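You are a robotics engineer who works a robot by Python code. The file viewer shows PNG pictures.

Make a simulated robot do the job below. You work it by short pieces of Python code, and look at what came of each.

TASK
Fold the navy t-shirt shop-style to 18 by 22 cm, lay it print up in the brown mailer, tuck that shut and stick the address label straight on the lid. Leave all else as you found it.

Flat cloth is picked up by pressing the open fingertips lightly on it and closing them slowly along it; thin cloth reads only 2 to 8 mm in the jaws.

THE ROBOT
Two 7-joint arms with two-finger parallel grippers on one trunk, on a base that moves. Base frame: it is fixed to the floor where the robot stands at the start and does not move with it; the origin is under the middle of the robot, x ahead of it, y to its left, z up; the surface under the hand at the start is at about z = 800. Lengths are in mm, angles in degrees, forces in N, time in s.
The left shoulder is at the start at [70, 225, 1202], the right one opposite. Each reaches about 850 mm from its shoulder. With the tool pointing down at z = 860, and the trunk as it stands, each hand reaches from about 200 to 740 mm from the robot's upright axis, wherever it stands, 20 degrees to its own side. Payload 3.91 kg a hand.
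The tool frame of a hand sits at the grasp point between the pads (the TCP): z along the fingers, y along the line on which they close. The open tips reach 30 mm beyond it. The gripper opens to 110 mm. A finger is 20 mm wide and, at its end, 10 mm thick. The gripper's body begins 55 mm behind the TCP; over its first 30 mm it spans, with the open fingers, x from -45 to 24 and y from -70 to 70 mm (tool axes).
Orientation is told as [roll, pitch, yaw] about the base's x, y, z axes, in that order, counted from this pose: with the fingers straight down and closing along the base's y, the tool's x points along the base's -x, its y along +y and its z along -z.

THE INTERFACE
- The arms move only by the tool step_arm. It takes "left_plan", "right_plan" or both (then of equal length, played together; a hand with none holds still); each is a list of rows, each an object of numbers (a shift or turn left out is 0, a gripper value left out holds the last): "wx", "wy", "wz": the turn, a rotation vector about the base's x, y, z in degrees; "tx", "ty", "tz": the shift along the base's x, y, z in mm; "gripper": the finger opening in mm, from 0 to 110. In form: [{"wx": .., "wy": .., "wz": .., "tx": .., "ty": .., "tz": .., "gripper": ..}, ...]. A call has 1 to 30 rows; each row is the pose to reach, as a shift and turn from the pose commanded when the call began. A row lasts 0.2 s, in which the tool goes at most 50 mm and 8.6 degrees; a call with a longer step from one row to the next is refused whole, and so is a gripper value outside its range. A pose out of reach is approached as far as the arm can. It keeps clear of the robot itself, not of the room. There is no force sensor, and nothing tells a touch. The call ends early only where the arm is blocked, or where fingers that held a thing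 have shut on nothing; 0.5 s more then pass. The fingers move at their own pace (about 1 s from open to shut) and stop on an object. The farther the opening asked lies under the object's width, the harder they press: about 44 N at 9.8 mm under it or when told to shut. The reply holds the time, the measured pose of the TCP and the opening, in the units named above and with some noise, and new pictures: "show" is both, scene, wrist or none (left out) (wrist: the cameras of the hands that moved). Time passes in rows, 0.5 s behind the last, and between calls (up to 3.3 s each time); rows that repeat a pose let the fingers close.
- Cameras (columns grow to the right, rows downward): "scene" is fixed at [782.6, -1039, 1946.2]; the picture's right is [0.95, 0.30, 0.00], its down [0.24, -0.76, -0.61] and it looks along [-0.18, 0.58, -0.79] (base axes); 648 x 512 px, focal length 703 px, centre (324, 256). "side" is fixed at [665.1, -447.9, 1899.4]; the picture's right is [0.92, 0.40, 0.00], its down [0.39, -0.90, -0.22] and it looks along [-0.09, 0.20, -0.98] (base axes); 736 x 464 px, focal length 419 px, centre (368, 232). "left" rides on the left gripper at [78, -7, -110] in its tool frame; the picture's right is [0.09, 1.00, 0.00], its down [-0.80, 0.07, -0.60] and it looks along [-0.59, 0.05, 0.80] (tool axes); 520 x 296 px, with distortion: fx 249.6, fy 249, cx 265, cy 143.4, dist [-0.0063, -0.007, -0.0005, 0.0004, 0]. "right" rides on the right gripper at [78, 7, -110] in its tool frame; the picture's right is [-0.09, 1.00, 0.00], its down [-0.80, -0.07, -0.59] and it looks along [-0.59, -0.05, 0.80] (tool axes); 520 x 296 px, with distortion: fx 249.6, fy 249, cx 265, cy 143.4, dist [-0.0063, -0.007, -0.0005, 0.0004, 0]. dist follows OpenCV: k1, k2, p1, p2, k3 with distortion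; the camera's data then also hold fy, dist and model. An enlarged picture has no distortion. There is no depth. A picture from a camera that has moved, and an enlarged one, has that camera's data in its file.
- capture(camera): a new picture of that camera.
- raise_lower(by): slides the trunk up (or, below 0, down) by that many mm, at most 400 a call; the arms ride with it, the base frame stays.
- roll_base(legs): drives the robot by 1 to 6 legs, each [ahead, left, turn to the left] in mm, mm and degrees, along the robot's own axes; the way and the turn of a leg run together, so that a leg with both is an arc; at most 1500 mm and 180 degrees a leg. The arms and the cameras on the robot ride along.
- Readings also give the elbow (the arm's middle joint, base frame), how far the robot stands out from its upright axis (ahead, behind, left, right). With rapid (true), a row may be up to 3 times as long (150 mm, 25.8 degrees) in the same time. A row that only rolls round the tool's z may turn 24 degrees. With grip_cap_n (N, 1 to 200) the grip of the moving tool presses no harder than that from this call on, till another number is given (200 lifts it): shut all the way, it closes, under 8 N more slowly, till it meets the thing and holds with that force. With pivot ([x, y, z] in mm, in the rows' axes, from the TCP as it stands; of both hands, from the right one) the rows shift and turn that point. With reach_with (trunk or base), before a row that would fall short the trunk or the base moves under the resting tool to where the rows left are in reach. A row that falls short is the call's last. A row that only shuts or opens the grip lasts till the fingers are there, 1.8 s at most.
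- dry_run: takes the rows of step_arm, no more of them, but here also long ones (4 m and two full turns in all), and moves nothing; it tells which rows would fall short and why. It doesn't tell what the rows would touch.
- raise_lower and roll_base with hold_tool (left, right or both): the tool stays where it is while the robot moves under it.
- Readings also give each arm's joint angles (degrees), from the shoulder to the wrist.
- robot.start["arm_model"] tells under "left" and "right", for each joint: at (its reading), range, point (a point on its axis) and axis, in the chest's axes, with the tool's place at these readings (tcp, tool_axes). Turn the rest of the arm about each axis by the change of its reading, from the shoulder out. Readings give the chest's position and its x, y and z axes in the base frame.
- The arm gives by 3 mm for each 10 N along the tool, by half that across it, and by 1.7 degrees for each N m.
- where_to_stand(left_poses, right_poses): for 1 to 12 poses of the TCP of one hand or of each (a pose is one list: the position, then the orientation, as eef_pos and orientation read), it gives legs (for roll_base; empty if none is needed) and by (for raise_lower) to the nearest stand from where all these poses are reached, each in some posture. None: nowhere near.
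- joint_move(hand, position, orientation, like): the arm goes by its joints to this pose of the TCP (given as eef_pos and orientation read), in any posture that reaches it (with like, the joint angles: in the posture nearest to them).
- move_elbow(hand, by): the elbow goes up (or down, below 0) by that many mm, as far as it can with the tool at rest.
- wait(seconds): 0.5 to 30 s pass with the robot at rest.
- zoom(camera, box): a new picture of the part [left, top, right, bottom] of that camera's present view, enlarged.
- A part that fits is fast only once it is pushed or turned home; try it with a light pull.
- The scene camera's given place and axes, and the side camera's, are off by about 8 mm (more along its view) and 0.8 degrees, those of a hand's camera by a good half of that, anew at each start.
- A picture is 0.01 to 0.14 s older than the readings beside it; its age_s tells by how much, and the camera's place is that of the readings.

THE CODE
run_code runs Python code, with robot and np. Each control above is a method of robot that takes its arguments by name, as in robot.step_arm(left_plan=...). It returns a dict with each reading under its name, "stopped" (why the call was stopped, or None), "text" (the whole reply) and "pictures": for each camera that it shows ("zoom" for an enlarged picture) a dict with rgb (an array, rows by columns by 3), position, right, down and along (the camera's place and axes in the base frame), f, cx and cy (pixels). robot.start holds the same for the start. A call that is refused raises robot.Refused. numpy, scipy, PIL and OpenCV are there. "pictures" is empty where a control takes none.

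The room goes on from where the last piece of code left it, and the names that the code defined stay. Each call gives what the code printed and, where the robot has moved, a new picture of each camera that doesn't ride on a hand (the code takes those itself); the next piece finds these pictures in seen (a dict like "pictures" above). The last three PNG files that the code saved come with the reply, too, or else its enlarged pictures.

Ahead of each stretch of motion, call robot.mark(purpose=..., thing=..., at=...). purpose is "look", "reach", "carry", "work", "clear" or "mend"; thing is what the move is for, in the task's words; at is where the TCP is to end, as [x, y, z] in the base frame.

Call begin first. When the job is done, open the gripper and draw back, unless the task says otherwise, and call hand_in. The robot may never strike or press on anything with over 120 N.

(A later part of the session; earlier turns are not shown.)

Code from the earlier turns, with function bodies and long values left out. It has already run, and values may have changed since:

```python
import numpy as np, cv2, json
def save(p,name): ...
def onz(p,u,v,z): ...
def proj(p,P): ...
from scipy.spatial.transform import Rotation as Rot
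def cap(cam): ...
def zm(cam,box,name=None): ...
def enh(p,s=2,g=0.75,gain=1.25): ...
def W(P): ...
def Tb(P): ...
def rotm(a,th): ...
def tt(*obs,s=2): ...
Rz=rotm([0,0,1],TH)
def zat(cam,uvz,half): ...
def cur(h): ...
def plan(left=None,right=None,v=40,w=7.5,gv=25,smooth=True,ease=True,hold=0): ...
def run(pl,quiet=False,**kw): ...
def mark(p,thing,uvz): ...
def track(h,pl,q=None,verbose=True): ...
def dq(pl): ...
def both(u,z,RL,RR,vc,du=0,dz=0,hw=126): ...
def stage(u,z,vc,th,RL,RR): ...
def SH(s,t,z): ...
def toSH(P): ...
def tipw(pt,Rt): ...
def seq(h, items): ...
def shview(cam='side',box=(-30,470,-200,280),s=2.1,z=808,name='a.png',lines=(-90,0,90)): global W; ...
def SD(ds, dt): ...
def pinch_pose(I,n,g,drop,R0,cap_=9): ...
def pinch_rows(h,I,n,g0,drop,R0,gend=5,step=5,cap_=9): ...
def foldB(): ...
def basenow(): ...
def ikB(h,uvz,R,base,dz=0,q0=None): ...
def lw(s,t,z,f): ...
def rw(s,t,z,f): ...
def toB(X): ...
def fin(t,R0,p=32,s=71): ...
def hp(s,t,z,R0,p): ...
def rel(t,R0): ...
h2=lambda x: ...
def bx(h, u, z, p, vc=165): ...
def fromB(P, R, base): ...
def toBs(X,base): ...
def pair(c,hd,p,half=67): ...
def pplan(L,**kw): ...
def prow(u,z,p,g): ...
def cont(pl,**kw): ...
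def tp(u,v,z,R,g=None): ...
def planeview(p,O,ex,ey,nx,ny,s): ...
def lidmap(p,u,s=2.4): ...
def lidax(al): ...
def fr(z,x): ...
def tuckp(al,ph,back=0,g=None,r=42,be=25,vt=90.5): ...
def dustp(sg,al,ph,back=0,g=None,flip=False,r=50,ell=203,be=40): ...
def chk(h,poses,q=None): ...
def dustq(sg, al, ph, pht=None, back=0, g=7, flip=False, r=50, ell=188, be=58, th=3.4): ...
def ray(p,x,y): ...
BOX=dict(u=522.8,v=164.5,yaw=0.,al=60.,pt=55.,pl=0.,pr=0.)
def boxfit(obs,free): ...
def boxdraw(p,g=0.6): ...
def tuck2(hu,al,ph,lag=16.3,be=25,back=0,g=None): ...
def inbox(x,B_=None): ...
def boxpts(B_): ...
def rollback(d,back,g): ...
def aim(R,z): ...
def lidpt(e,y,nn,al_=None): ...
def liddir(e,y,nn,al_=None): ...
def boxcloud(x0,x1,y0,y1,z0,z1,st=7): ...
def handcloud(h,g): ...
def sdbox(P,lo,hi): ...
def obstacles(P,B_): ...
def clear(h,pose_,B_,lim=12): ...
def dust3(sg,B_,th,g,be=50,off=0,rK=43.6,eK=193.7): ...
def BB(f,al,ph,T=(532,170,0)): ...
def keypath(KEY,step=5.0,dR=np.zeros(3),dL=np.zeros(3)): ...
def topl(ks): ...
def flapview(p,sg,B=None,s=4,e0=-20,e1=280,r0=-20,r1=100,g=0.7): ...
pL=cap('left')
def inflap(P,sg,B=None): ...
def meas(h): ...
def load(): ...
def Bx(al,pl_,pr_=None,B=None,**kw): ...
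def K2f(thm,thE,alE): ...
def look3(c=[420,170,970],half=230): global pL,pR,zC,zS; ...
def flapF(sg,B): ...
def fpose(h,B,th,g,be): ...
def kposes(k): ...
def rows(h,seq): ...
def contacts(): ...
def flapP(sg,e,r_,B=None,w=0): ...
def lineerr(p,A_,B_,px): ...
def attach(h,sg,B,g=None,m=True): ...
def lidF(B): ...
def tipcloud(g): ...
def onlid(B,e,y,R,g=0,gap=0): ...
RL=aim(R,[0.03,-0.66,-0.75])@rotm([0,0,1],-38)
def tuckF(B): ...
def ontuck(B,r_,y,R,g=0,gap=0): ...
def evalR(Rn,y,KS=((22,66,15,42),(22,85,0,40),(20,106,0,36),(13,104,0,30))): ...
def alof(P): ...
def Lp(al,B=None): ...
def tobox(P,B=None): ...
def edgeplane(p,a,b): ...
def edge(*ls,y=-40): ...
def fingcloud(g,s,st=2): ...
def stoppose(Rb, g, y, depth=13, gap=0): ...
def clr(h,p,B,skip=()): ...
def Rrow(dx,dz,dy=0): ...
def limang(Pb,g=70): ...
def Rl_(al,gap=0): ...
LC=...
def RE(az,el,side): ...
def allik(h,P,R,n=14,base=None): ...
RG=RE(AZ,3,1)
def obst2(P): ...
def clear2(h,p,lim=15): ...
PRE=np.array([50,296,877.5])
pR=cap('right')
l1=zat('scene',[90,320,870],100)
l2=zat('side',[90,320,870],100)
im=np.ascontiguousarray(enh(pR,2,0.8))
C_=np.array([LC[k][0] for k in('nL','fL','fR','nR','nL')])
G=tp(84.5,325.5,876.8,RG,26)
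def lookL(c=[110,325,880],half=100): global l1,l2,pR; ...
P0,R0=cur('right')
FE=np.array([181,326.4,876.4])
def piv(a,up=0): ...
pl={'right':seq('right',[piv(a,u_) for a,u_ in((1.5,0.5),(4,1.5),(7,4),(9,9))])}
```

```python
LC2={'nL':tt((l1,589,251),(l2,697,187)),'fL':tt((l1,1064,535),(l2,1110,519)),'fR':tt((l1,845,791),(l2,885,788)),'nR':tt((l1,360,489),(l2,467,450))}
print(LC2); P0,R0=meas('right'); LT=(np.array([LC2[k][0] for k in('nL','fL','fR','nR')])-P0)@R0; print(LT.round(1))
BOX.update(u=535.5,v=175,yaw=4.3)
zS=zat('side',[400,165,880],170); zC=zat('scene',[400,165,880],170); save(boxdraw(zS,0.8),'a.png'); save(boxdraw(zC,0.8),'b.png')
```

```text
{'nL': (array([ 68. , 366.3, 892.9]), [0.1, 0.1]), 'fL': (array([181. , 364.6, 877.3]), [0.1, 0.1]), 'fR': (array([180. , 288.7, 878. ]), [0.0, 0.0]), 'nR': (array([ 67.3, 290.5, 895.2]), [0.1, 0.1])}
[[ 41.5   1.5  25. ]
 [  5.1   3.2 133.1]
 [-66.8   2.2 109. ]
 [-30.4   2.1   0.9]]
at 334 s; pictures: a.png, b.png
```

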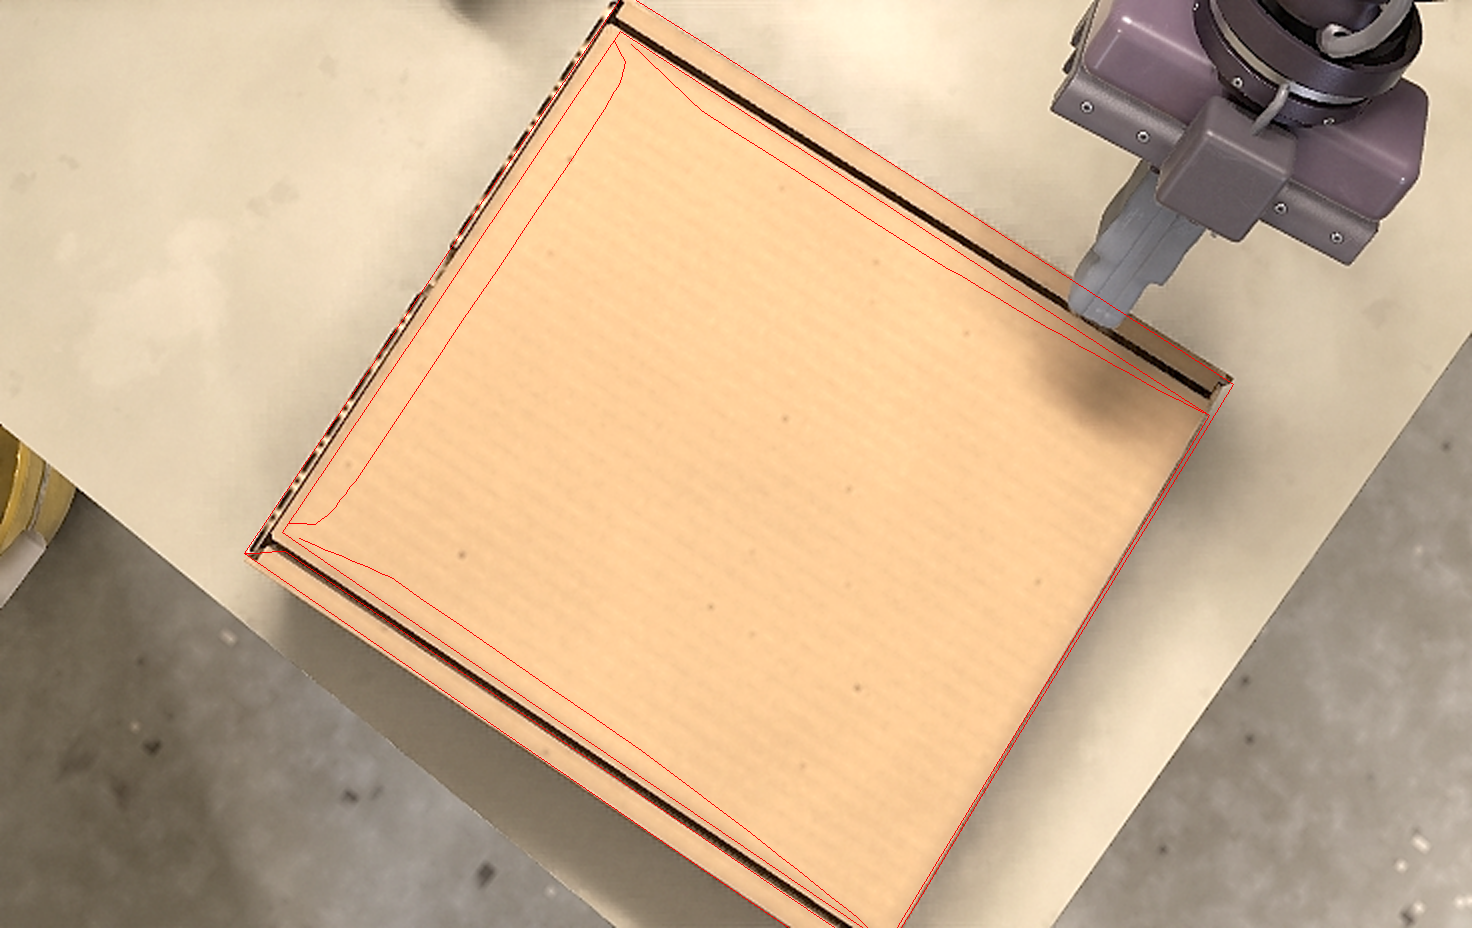

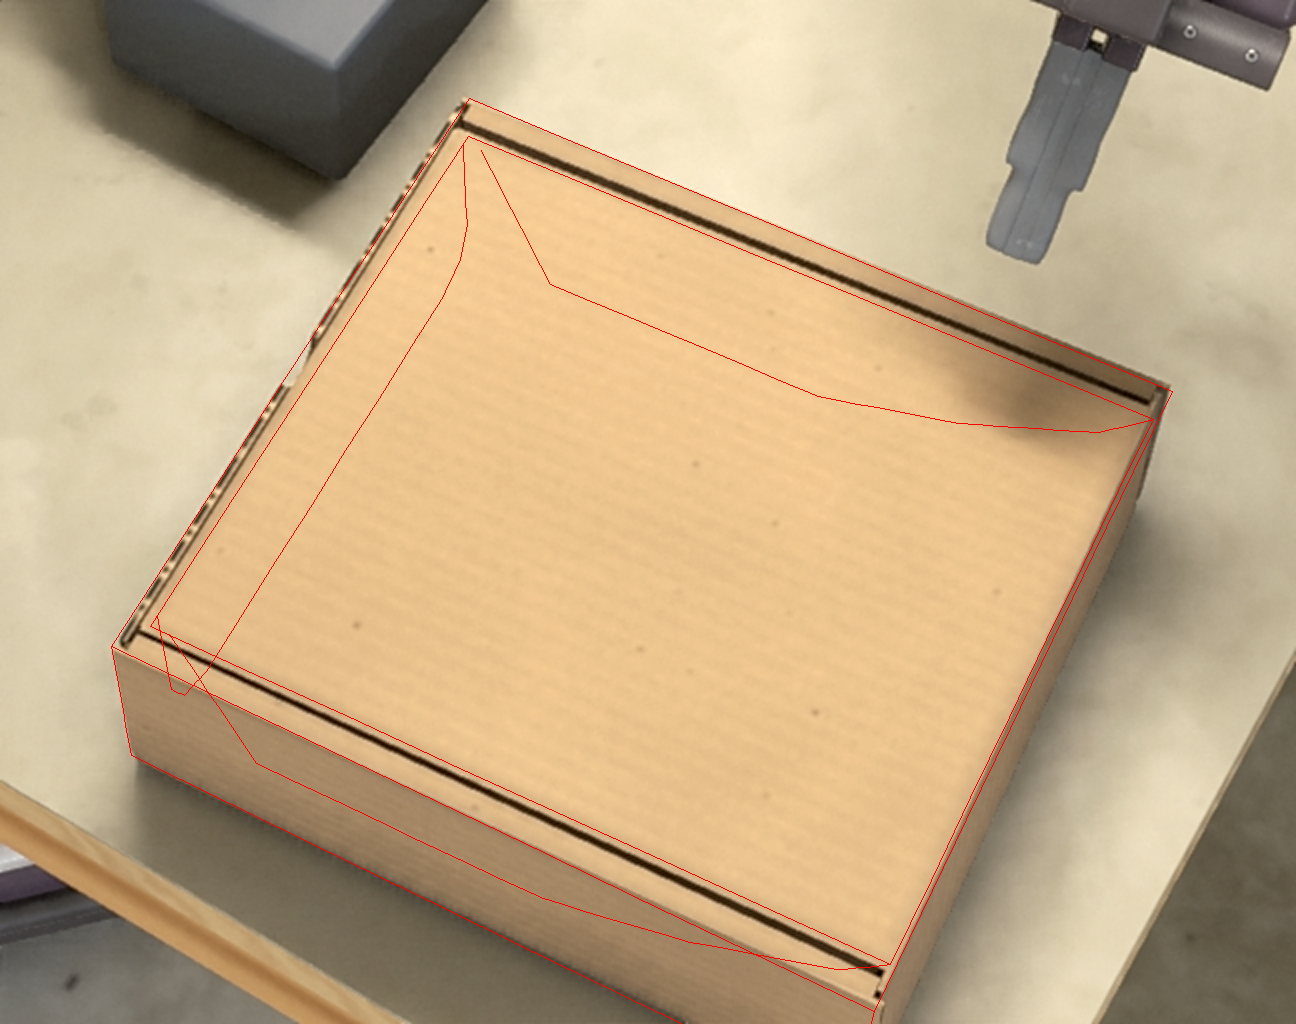

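```python
sp=[((462,554),(357,625)),((857,688),(815,712)),((785,419),(696,464)),((569,160),(430,249)),((1038,581),(997,592)),((849,489),(775,523))]
S_=np.array([tt((zS,*a),(zC,*b))[0] for a,b in sp]); Sb=tobox(S_); print(Sb.round(1))
cf=np.linalg.lstsq(np.c_[np.ones(len(Sb)),Sb[:,0],Sb[:,1]],Sb[:,2],rcond=None)[0]; print(cf)
def onlidz(p,x,y,z=881): return Tb(onz(p,h2(x),h2(y),z))
for p,a,b in((zS,(612,20),(1210,395)),(zS,(272,540),(845,926)),(zC,(463,124),(1148,401)),(zC,(138,631),(882,972))):
    A_,B_=onlidz(p,*a,880),onlidz(p,*b,880); print(np.degrees(np.arctan2(*(B_-A_)[1::-1])).round(2),tobox(A_).round(1),tobox(B_).round(1))
```

```text
[[-201.9  -81.1   -2.7]
 [ -56.1  -42.    -0.8]
 [-129.8   23.6   -1.5]
 [-250.    59.5   -1.8]
 [ -21.4   25.2   -1.6]
 [ -96.6   15.2   -1.4]]
[-1.05  0.    0.  ]
5.09 [-266.5  112.6   -2.5] [ -3.6 116.2  -2.5]
4.8 [-263.1 -114.9   -2.5] [ -15.5 -112.7   -2.5]
5.16 [-265.2  113.    -2.5] [ -4.4 117.   -2.5]
5.16 [-263.8 -115.7   -2.5] [  -1.6 -111.8   -2.5]
at 334 s; pictures: none, as the robot has not moved
```

```python
BOX.update(yaw=5.05,v=177.2,u=535.5); BC=dict(BOX); QB=rotm([0,0,1],BC['yaw']); OB=np.array([BC['u'],BC['v'],882.5])
def labframe(LT):
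    ex=(LT[1]+LT[2]-LT[0]-LT[3]); ex/=np.linalg.norm(ex); ey=(LT[0]+LT[1]-LT[2]-LT[3]); ey-=ex*(ey@ex); ey/=np.linalg.norm(ey)
    return (LT[1]+LT[2])/2,np.column_stack([ex,ey,np.cross(ex,ey)])
FT,AT_=labframe(LT)
def place(xf,gam,up=0,y=0,g=0):
    R=QB@rotm([0,1,0],gam)@AT_.T; return (OB+QB@np.array([xf,y,-1.05+0.0035*xf+up])-R@FT,R,g)
for xf in (-95,-90,-85,-80,-76): print(xf,clear2('right',place(xf,12.5),16),'|',clear2('right',place(xf,12.5,g=8),16))
XF=-92; PP=place(XF,12.5,12)
P0,R0=cur('right')
def Rlab(yaw,gam): return rotm([0,0,1],yaw)@rotm([0,1,0],gam)@AT_.T
wr=[tp(86,312,906,Rlab(0,2.5),0),tp(100,240,914,Rlab(2,1),0),tp(185,180,922,Rlab(4,4),0),(PP[0]+[-45,-2,8],Rlab(5.05,10.5),0),PP]
pl=plan(right=wr,v=38,w=5)
for P_,R_,g in pl['right']:
    p=(Tb(P_),Rz.T@R_,g); L_=LT@p[1].T+p[0]; print(p[0].round(),'label z',L_[:,2].min().round(),clear2('right',p,22))
print(dq(pl)); o=track('right',pl)
```

```text
-95 fing-box:6 body-box:1 | fing-box:3 body-box:1
-90 fing-box:6 body-box:-4 | fing-box:3 body-box:-4
-85 fing-box:6 body-box:-7 | fing-box:3 body-box:-7
-80 fing-box:6 body-box:-12 | fing-box:3 body-box:-12
-76 fing-box:6 body-box:-15 | fing-box:3 body-box:-15
[ 57. 316. 900.] label z 889.0 fing-disp:12 fing-label:6
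[ 59. 292. 909.] label z 906.0 fing-disp:22 fing-label:16
[ 65. 255. 912.] label z 910.0 
[ 77. 221. 916.] label z 914.0 
[104. 196. 920.] label z 916.0 
[136. 177. 923.] label z 917.0 
[171. 165. 925.] label z 916.0 
[207. 157. 926.] label z 913.0 
[243. 150. 926.] label z 909.0 
[280. 147. 926.] label z 905.0 
[312. 147. 923.] label z 899.0 body-box:11
[323. 149. 918.] label z 893.0 fing-box:18 body-box:-0
12: every row is in reach
0 [ -10.   48. -103.  134.   67.   12.   85.] 0 [-206.  -51.  969.]
2 [  -6.   63. -102.  138.   65.   19.   95.] 0 [-195. -105. 1028.]
3 [  -2.   71. -101.  140.   63.   19.  103.] 0 [-189. -126. 1066.]
5 [  7.  80. -93. 140.  55.  10. 118.] 0 [-177. -144. 1111.]
6 [ 13.  81. -88. 139.  49.   5. 125.] 0 [-170. -147. 1117.]
8 [ 23.  78. -80. 133.  34.  -5. 139.] 0 [-150. -148. 1108.]
9 [ 28.  75. -77. 129.  26.  -9. 145.] 0 [-134. -147. 1098.]
11 [ 33.  68. -74. 122.  18. -11. 149.] 0 [-108. -141. 1077.]
at 334 s; pictures: scene, side
```

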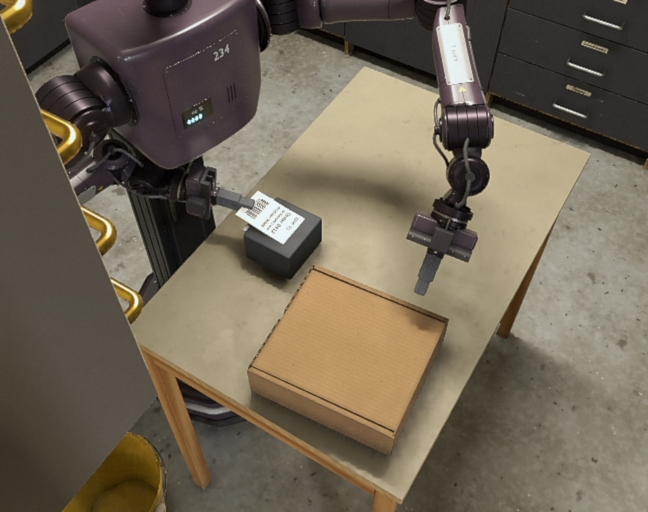

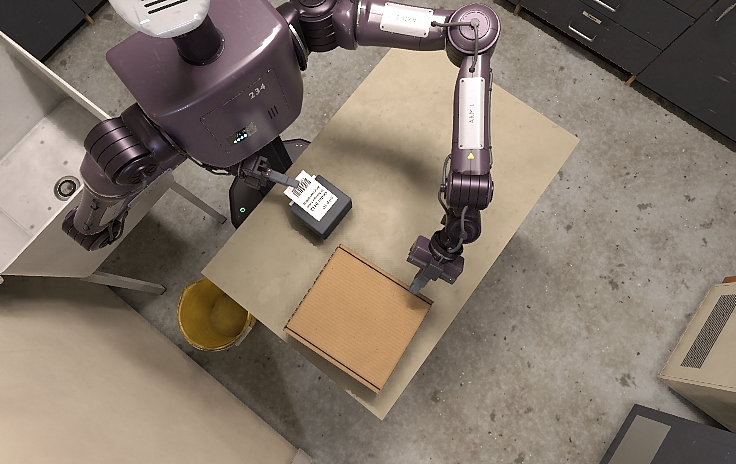

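```python
for gam in (13,16,19,22,26):
    print(gam,[(xf,clear2('right',place(xf,gam),9).replace('fing-box','f').replace('body-box','b')) for xf in (-104,-100,-96,-92,-88,-84)])
```

```text
13 [(-104, 'f:7 b:9'), (-100, 'f:7 b:5'), (-96, 'f:7 b:2'), (-92, 'f:7 b:-2'), (-88, 'f:7 b:-4'), (-84, 'f:7 b:-8')]
16 [(-104, ''), (-100, 'b:8'), (-96, 'b:4'), (-92, 'b:0'), (-88, 'b:-2'), (-84, 'b:-6')]
19 [(-104, ''), (-100, ''), (-96, 'b:6'), (-92, 'b:3'), (-88, 'b:1'), (-84, 'b:-3')]
22 [(-104, ''), (-100, ''), (-96, ''), (-92, 'b:6'), (-88, 'b:3'), (-84, 'b:-1')]
26 [(-104, ''), (-100, ''), (-96, ''), (-92, ''), (-88, ''), (-84, '')]
at 334 s; pictures: none, as the robot has not moved
```

```python
XF=-102; GAM=14; PP=place(XF,GAM,10)
wr=[tp(86,312,906,Rlab(0,2.5),0),tp(100,240,914,Rlab(2,1),0),tp(185,180,922,Rlab(4,4),0),(PP[0]+[-45,-2,8],Rlab(5.05,11.5),0),PP]
Pl,_=cur('left'); LS=tp(*(OB+QB@[-106,52,34]),RL,0)
wl=[(Pl,RL,0),(Pl,RL,0),(Pl+0.3*(LS[0]-Pl),RL,0),(Pl+0.85*(LS[0]-Pl),RL,0),LS]
pl=plan(left=wl,right=wr,v=38,w=5)
for P_,R_,g in pl['right'][-4:]: print(clear2('right',(Tb(P_),Rz.T@R_,g),22))
s_=dq(pl); print(s_); assert 'every' in s_
mark('carry','address label',PP[0]); run(pl)
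def lookB():
    global pR,pL,l1,l2
    pR=cap('right'); pL=cap('left'); l1=zat('scene',[375,165,890],105); l2=zat('side',[375,165,890],105)
    save(np.vstack([enh(pR,2,0.8),enh(pL,2,0.8)]),'a.png'); save(enh(l1,2,0.9),'b.png'); save(enh(l2,2,0.9),'c.png')
lookB()
```

```text
body-box:22
fing-box:19 body-box:10
12: every row is in reach
left uvz [424.6 239.7 939. ] rpy [-10.2 -40.7 -72.8] grip 0.0 q [  95.   35. -105.   92.  -37.   14.   90.]
right uvz [314.4 146.9 919.7] rpy [ 76.6   4.4 -66.6] grip 0.0 q [ 33.  71. -75. 125.  18. -12. 150.]
t 337.5 stopped None base [-129.2  375.6] -14.1 chest z 1181.1
at 338 s; pictures: scene, side, a.png, b.png, c.png
```

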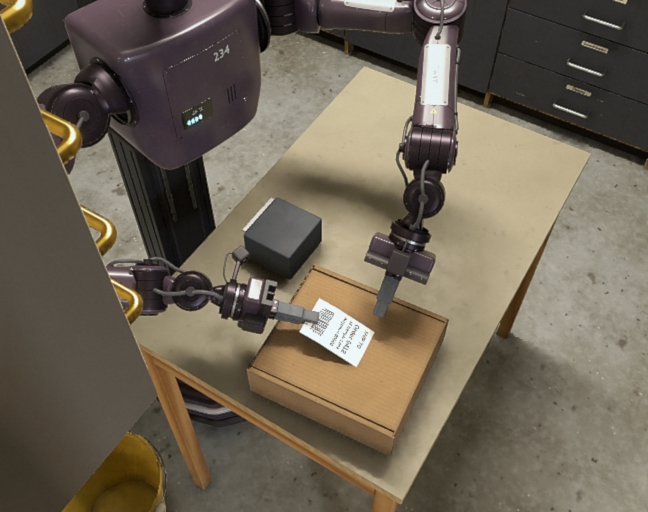

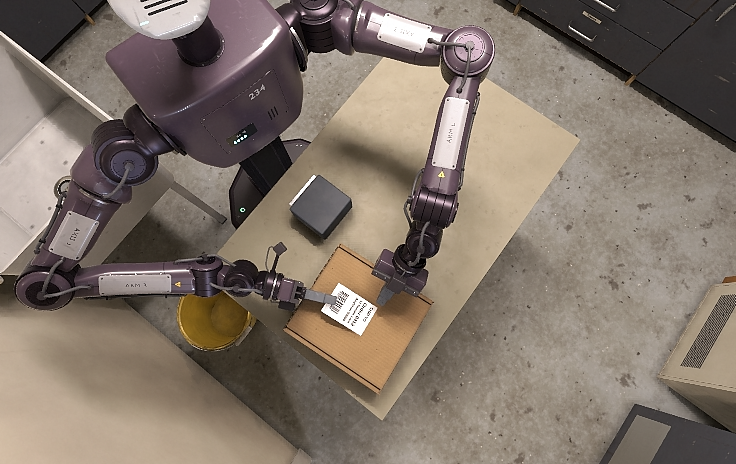

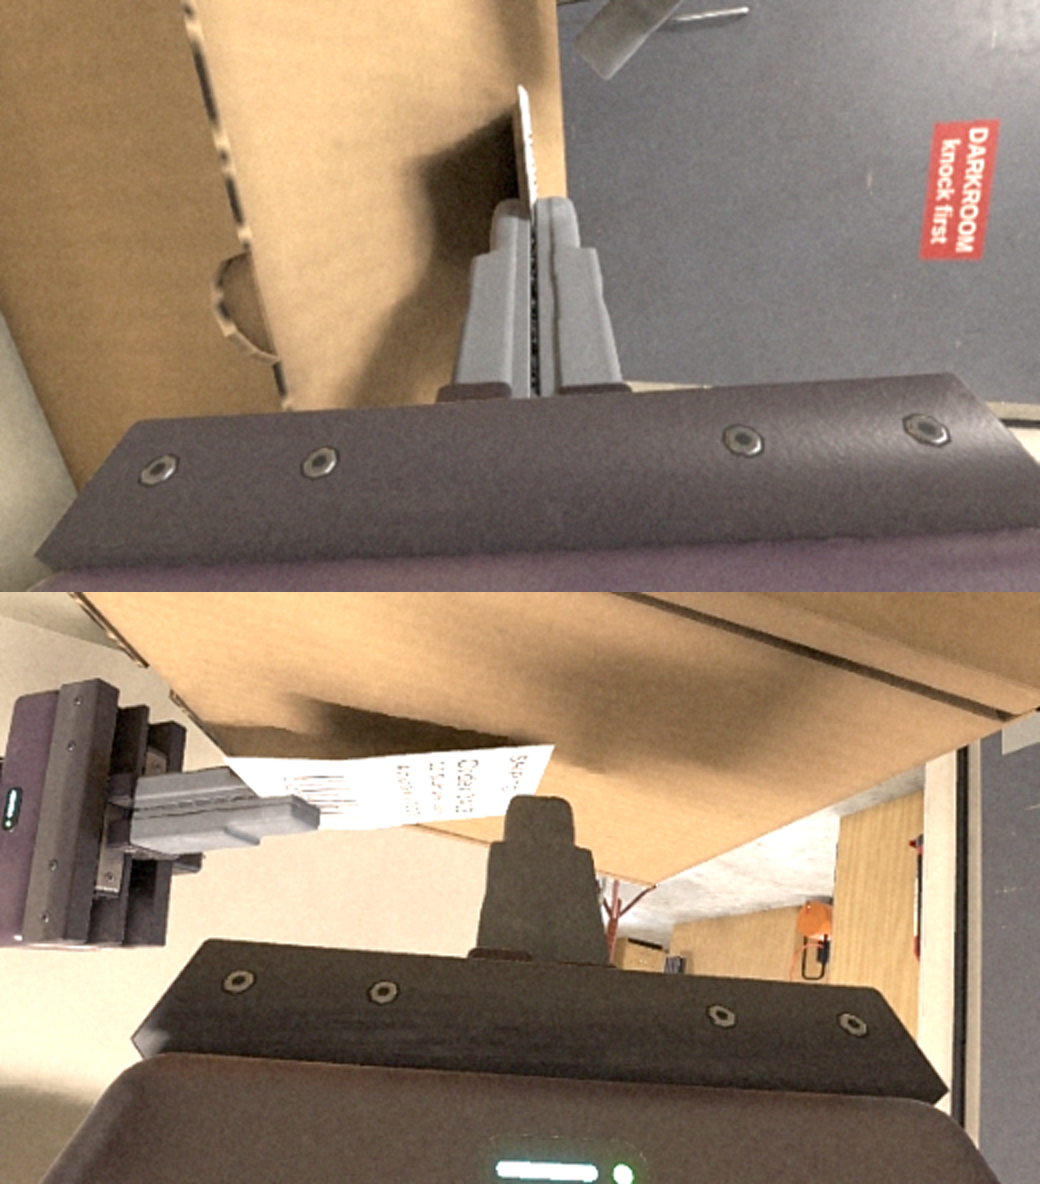

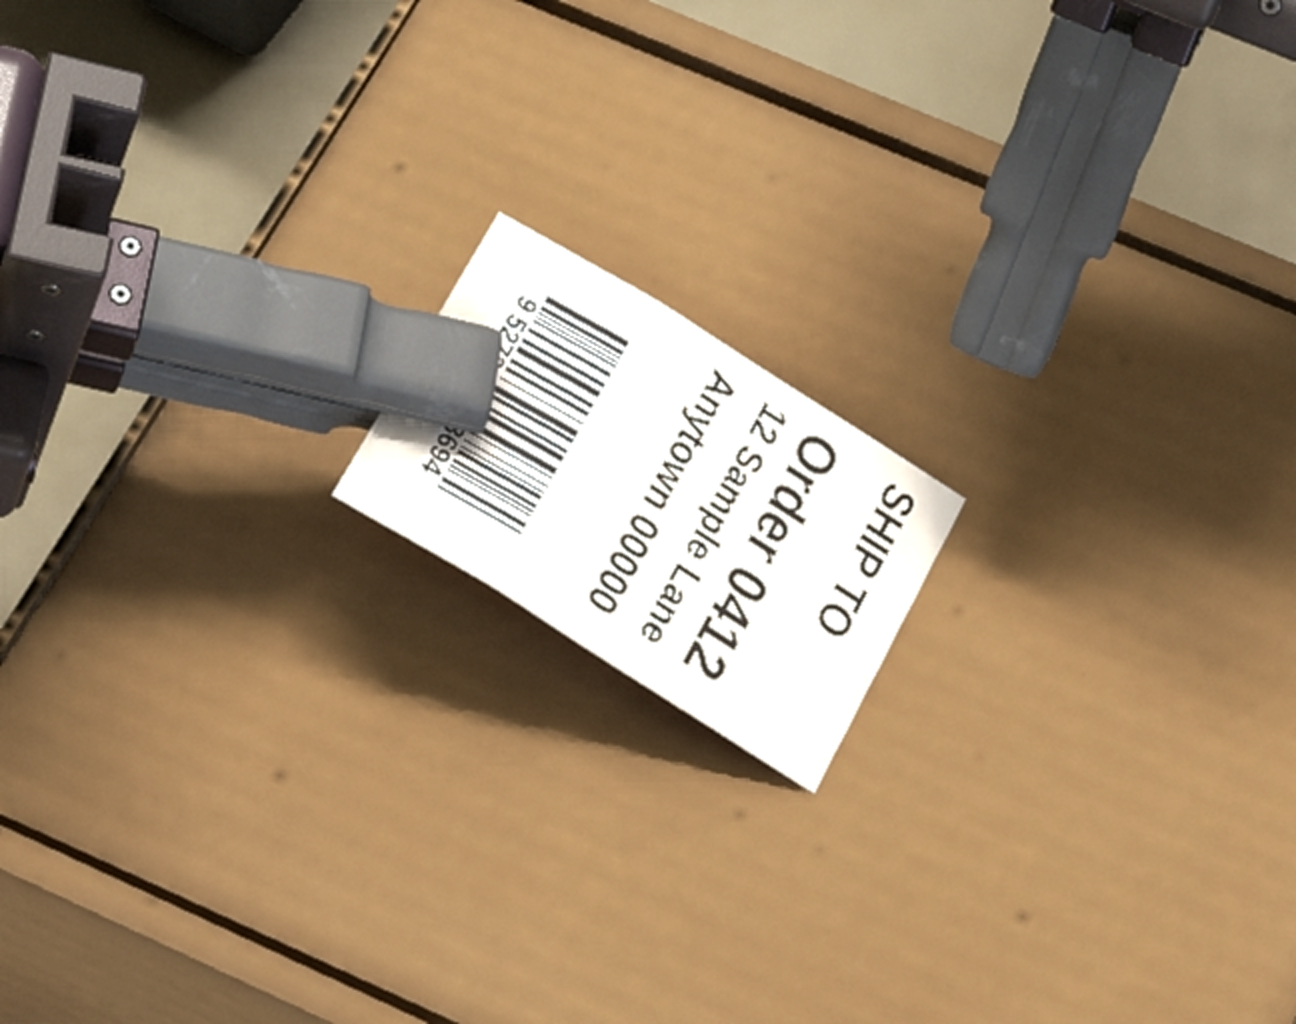

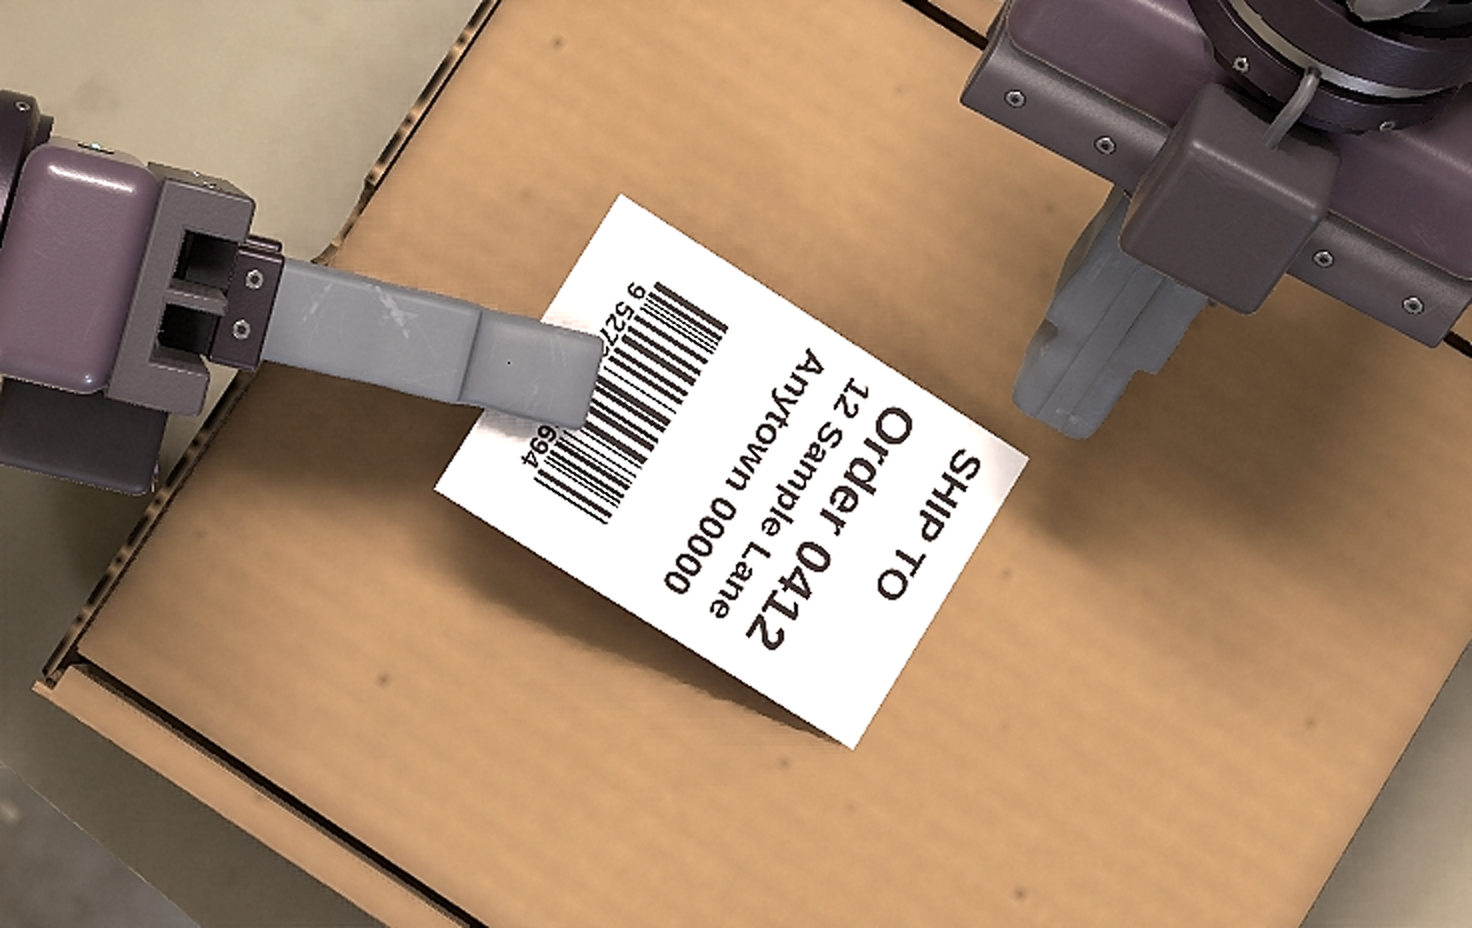

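```python
def labmeas(c1,c2):
    C=tobox(np.array([tt((l1,*a),(l2,*b))[0] for a,b in zip(c1,c2)])); print(C.round(1))
    a=lambda d:np.degrees(np.arctan2(d[1],d[0])).round(2)
    print('long edges',a(C[1]-C[0]),a(C[2]-C[3]),'short',a(C[0]-C[3])-90,a(C[1]-C[2])-90); return C
C_=labmeas([(500,211),(966,498),(815,793),(331,494)],[(621,194),(1029,458),(853,750),(433,488)])
print(tobox(tt((l1,400,167),(l2,558,43))[0]),tobox(tt((l1,1022,916),(l2,1020,893))[0]),tobox(tt((l1,739,815),(l2,784,763))[0]))
print((meas('right')[0]-cur('right')[0]).round(1))
z_=zm('left',[90,30,300,150]); save(enh(z_,2,0.9),'a.png')
```

```text
[[-213.2   38.    35.3]
 [-105.7   38.9   -0.6]
 [-104.9  -37.1   -0.8]
 [-212.8  -38.    35.6]]
long edges 0.45 0.48 short 0.3100000000000023 0.6200000000000045
[-249.19   61.07   -2.6 ] [-56.74 -43.37  -1.  ] [-116.46  -47.83   -1.8 ]
[ 0.5 -1.2  0.1]
at 338 s; pictures: a.png
```

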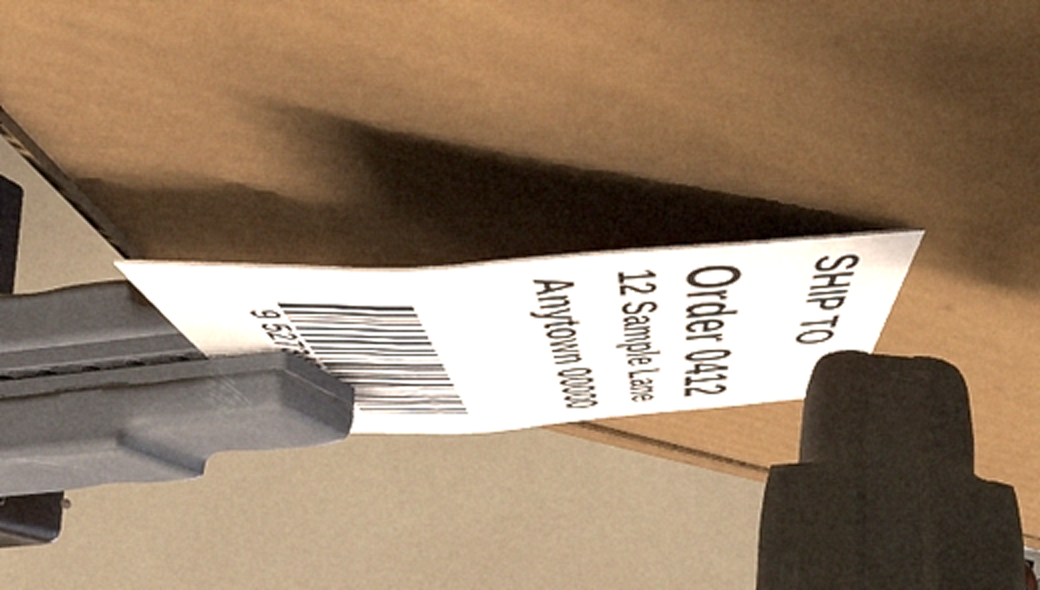

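```python
def lz(x): return -1.05+0.0045*x
def lpress(x,y,gap,R=None):
    R=RL if R is None else R; T=tipcloud(0)@R.T; i=np.argmin(T[:,2]); return (OB+QB@np.array([x,y,lz(x)+0.5+gap])-T[i],R,0)
T=tipcloud(0)@(QB.T@RL).T; print(T[np.argsort(T[:,2])[:5]].round(1))
P0,R0=cur('right'); PR1=P0+QB@[-1.5,0,-9.5]
print(clear2('right',(PR1,R0,8),15))
wl=[lpress(-122,6,16),lpress(-124,0,5)]
pl=plan(left=wl,right=[(PR1,R0,0),(PR1,R0,0)],v=18)
pl['left']+=seq('left',[lpress(-124,0,1),lpress(-124,0,-2)]); pl['right']+=[pl['right'][-1]]*2
s_=dq(pl); print(s_); assert 'every' in s_
mark('work','address label',lpress(-124,0,-2)[0]); run(pl); lookB()
for h in('left','right'): print((meas(h)[0]-cur(h)[0]).round(1),np.degrees(Rot.from_matrix(meas(h)[1]@cur(h)[1].T).as_rotvec()).round(1))
save(np.vstack([enh(pR,2,0.8),enh(zm('left',[90,40,340,182]),2,0.9)]),'a.png')
```

```text
[[  7.5 -10.  -28.8]
 [  5.8 -13.  -28.7]
 [ -2.1 -13.9 -27.7]
 [ -2.1 -13.9 -27.7]
 [ -2.4 -11.1 -27.5]]
fing-box:6 body-box:10
8: every row is in reach
left uvz [403.  175.2 909.5] rpy [-10.2 -40.7 -72.8] grip 0.0 q [  91.   25. -105.   87.  -34.    9.   93.]
right uvz [313.2 146.4 909.5] rpy [ 76.6   4.4 -66.7] grip 0.0 q [ 32.  70. -75. 124.  19. -11. 149.]
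t 339.3 stopped None base [-129.2  375.6] -14.1 chest z 1180.1
[-0.7 -0.4  1.3] [-0.4  0.3 -0.4]
[ 0.8 -1.6 -0.6] [ 0.2 -0.4  0.1]
at 339 s; pictures: scene, side, b.png, c.png, a.png
```

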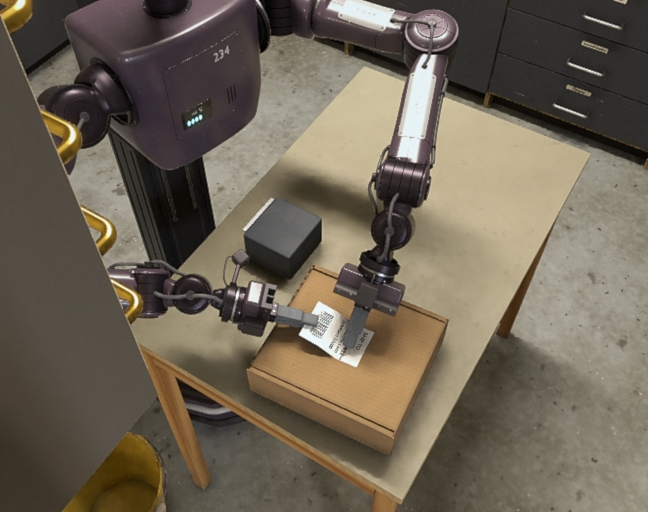

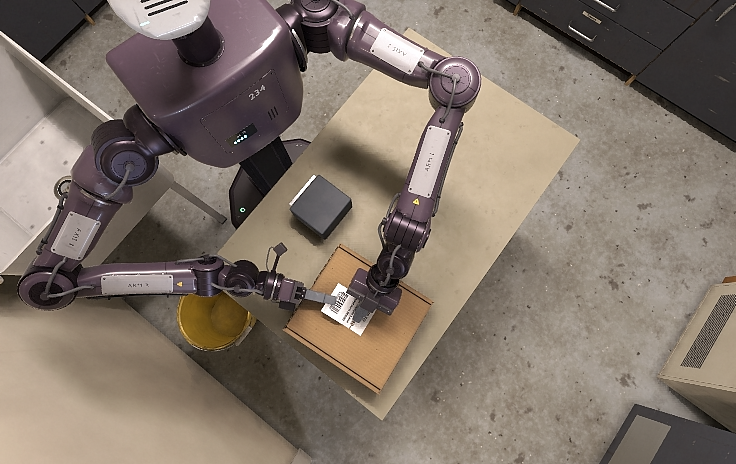

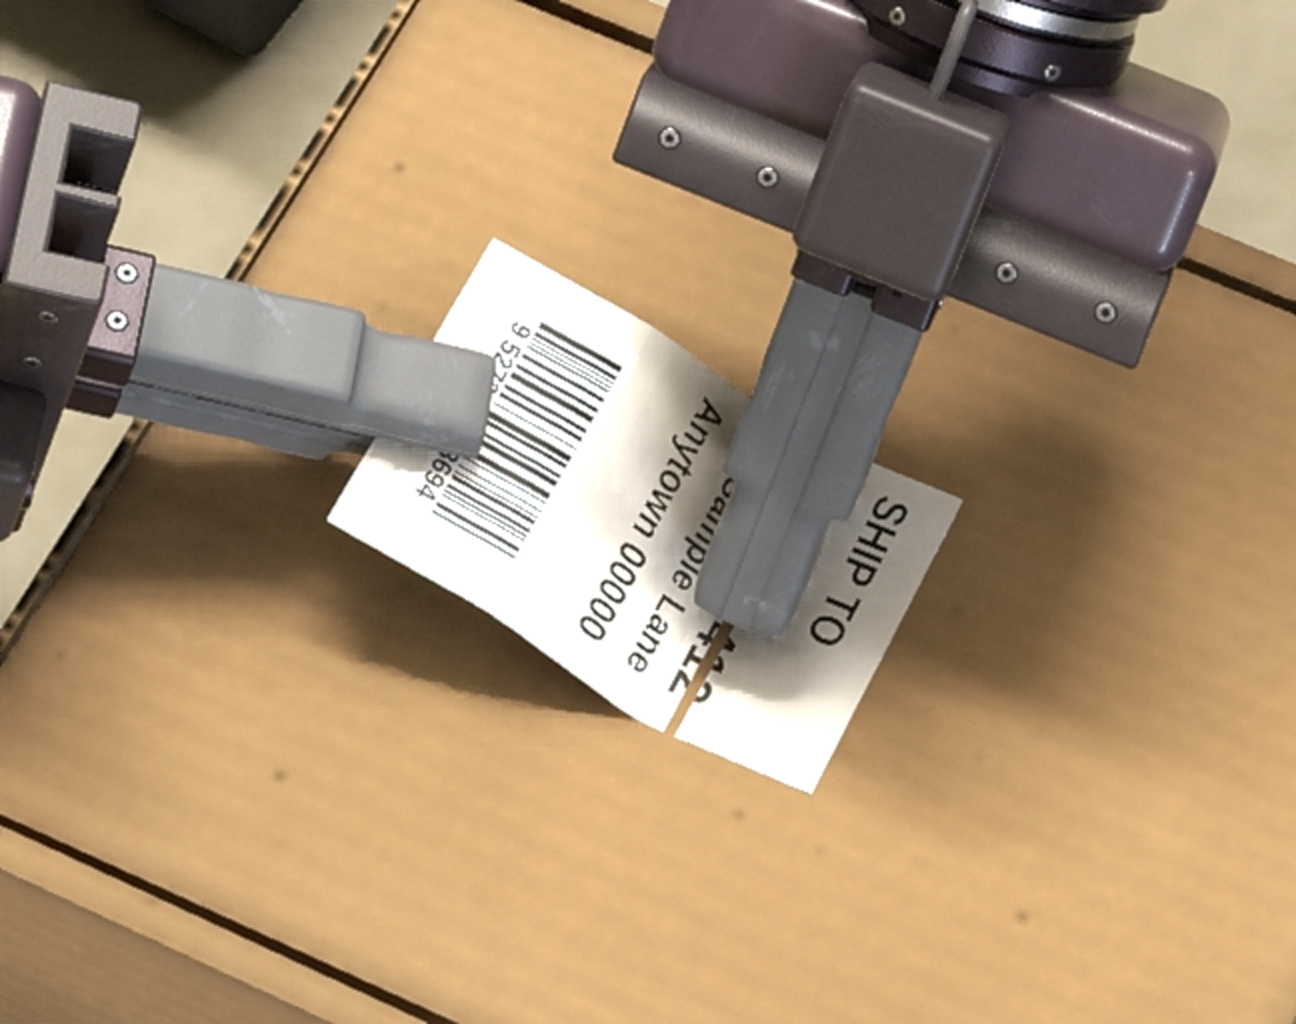

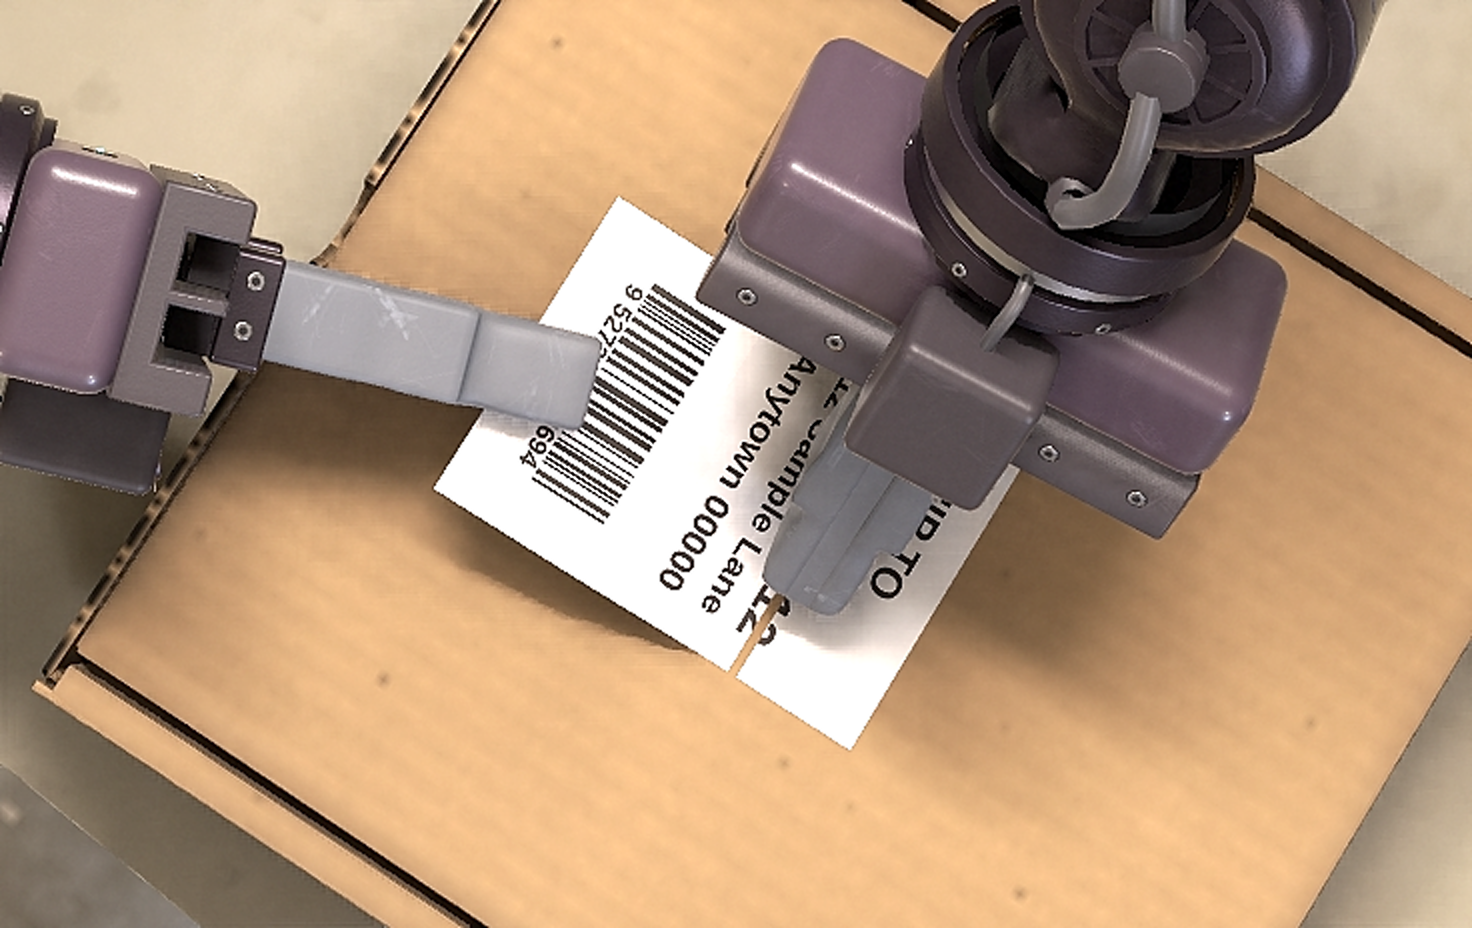

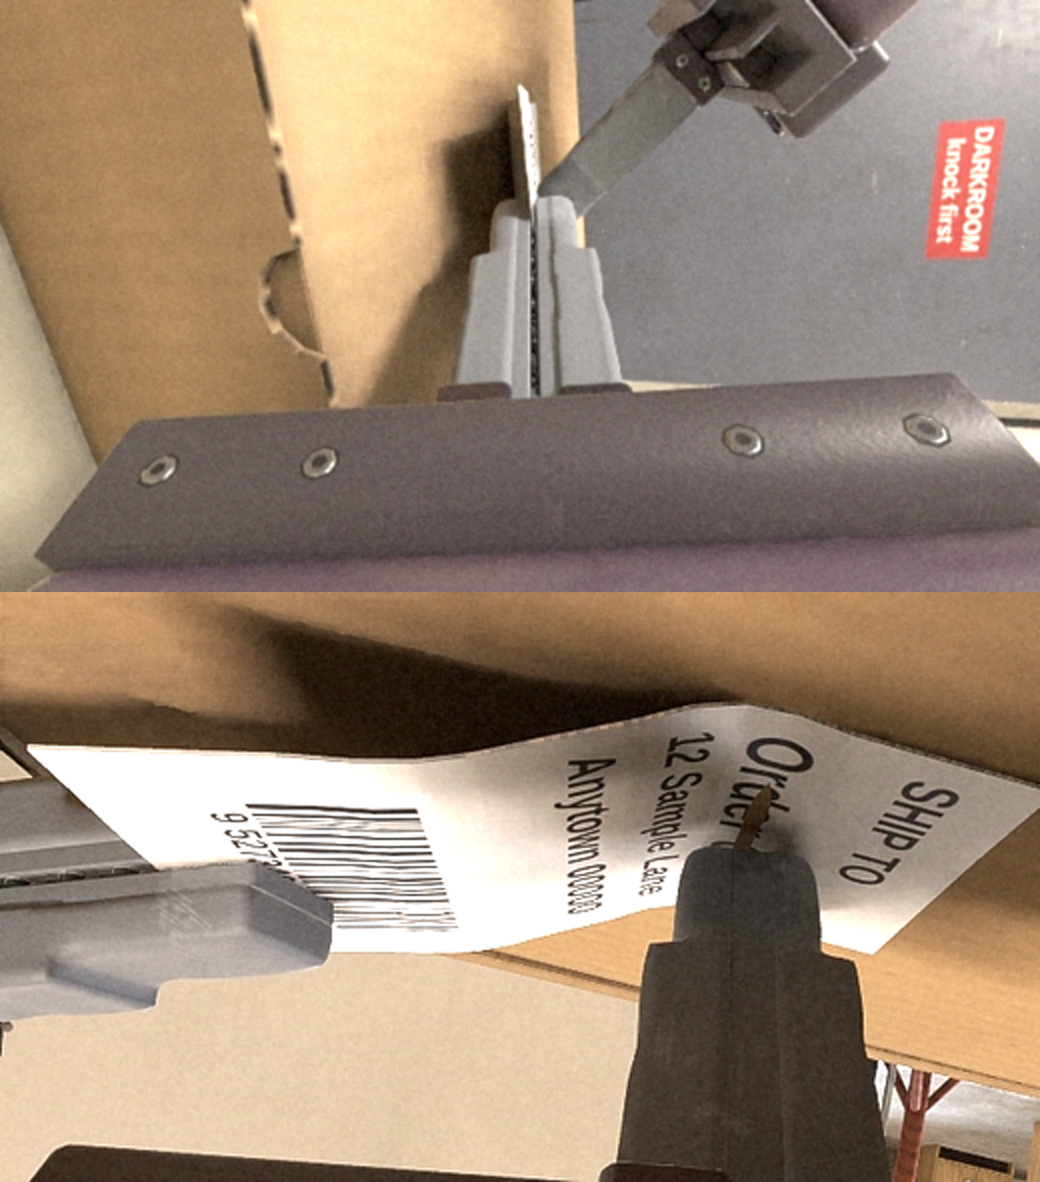

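```python
P0,R0=cur('right'); lp=lpress(-124,0,-3.3)
pl={'right':seq('right',[(P0+[0,0,1],R0,9),(P0+[0,0,1.5],R0,9),(P0+[0,0,1.5],R0,9),(P0+QB@[-6,-1,1.5],R0,9),(P0+QB@[-16,-3,1],R0,9),(P0+QB@[-30,-6,2],R0,9),(P0+QB@[-45,-10,6],R0,9)])}
pl['left']=seq('left',[lp]*7)
s_=dq(pl); print(s_); assert 'every' in s_
mark('clear','address label',Tb(pl['right'][-1][0])); run(pl); lookB()
for h in('left','right'): print((meas(h)[0]-cur(h)[0]).round(1),np.degrees(Rot.from_matrix(meas(h)[1]@cur(h)[1].T).as_rotvec()).round(1))
save(np.vstack([enh(pR,2,0.8),enh(zm('left',[90,40,340,182]),2,0.9)]),'a.png')
```

```text
7: every row is in reach
left uvz [403.  175.  908.5] rpy [-10.1 -40.8 -72.8] grip 0.0 q [  91.   25. -105.   86.  -34.    9.   93.]
right uvz [269.5 133.1 916.4] rpy [ 76.6   4.4 -66.7] grip 10.1 q [ 27.  79. -77. 130.  24.  -8. 147.]
t 341.8 stopped None base [-129.2  375.6] -14.1 chest z 1180.2
[-0.7 -0.6  1.6] [-0.4  0.2 -0.4]
[ 1.  -1.   0.3] [ 0.2 -0.4  0.1]
at 342 s; pictures: scene, side, b.png, c.png, a.png
```

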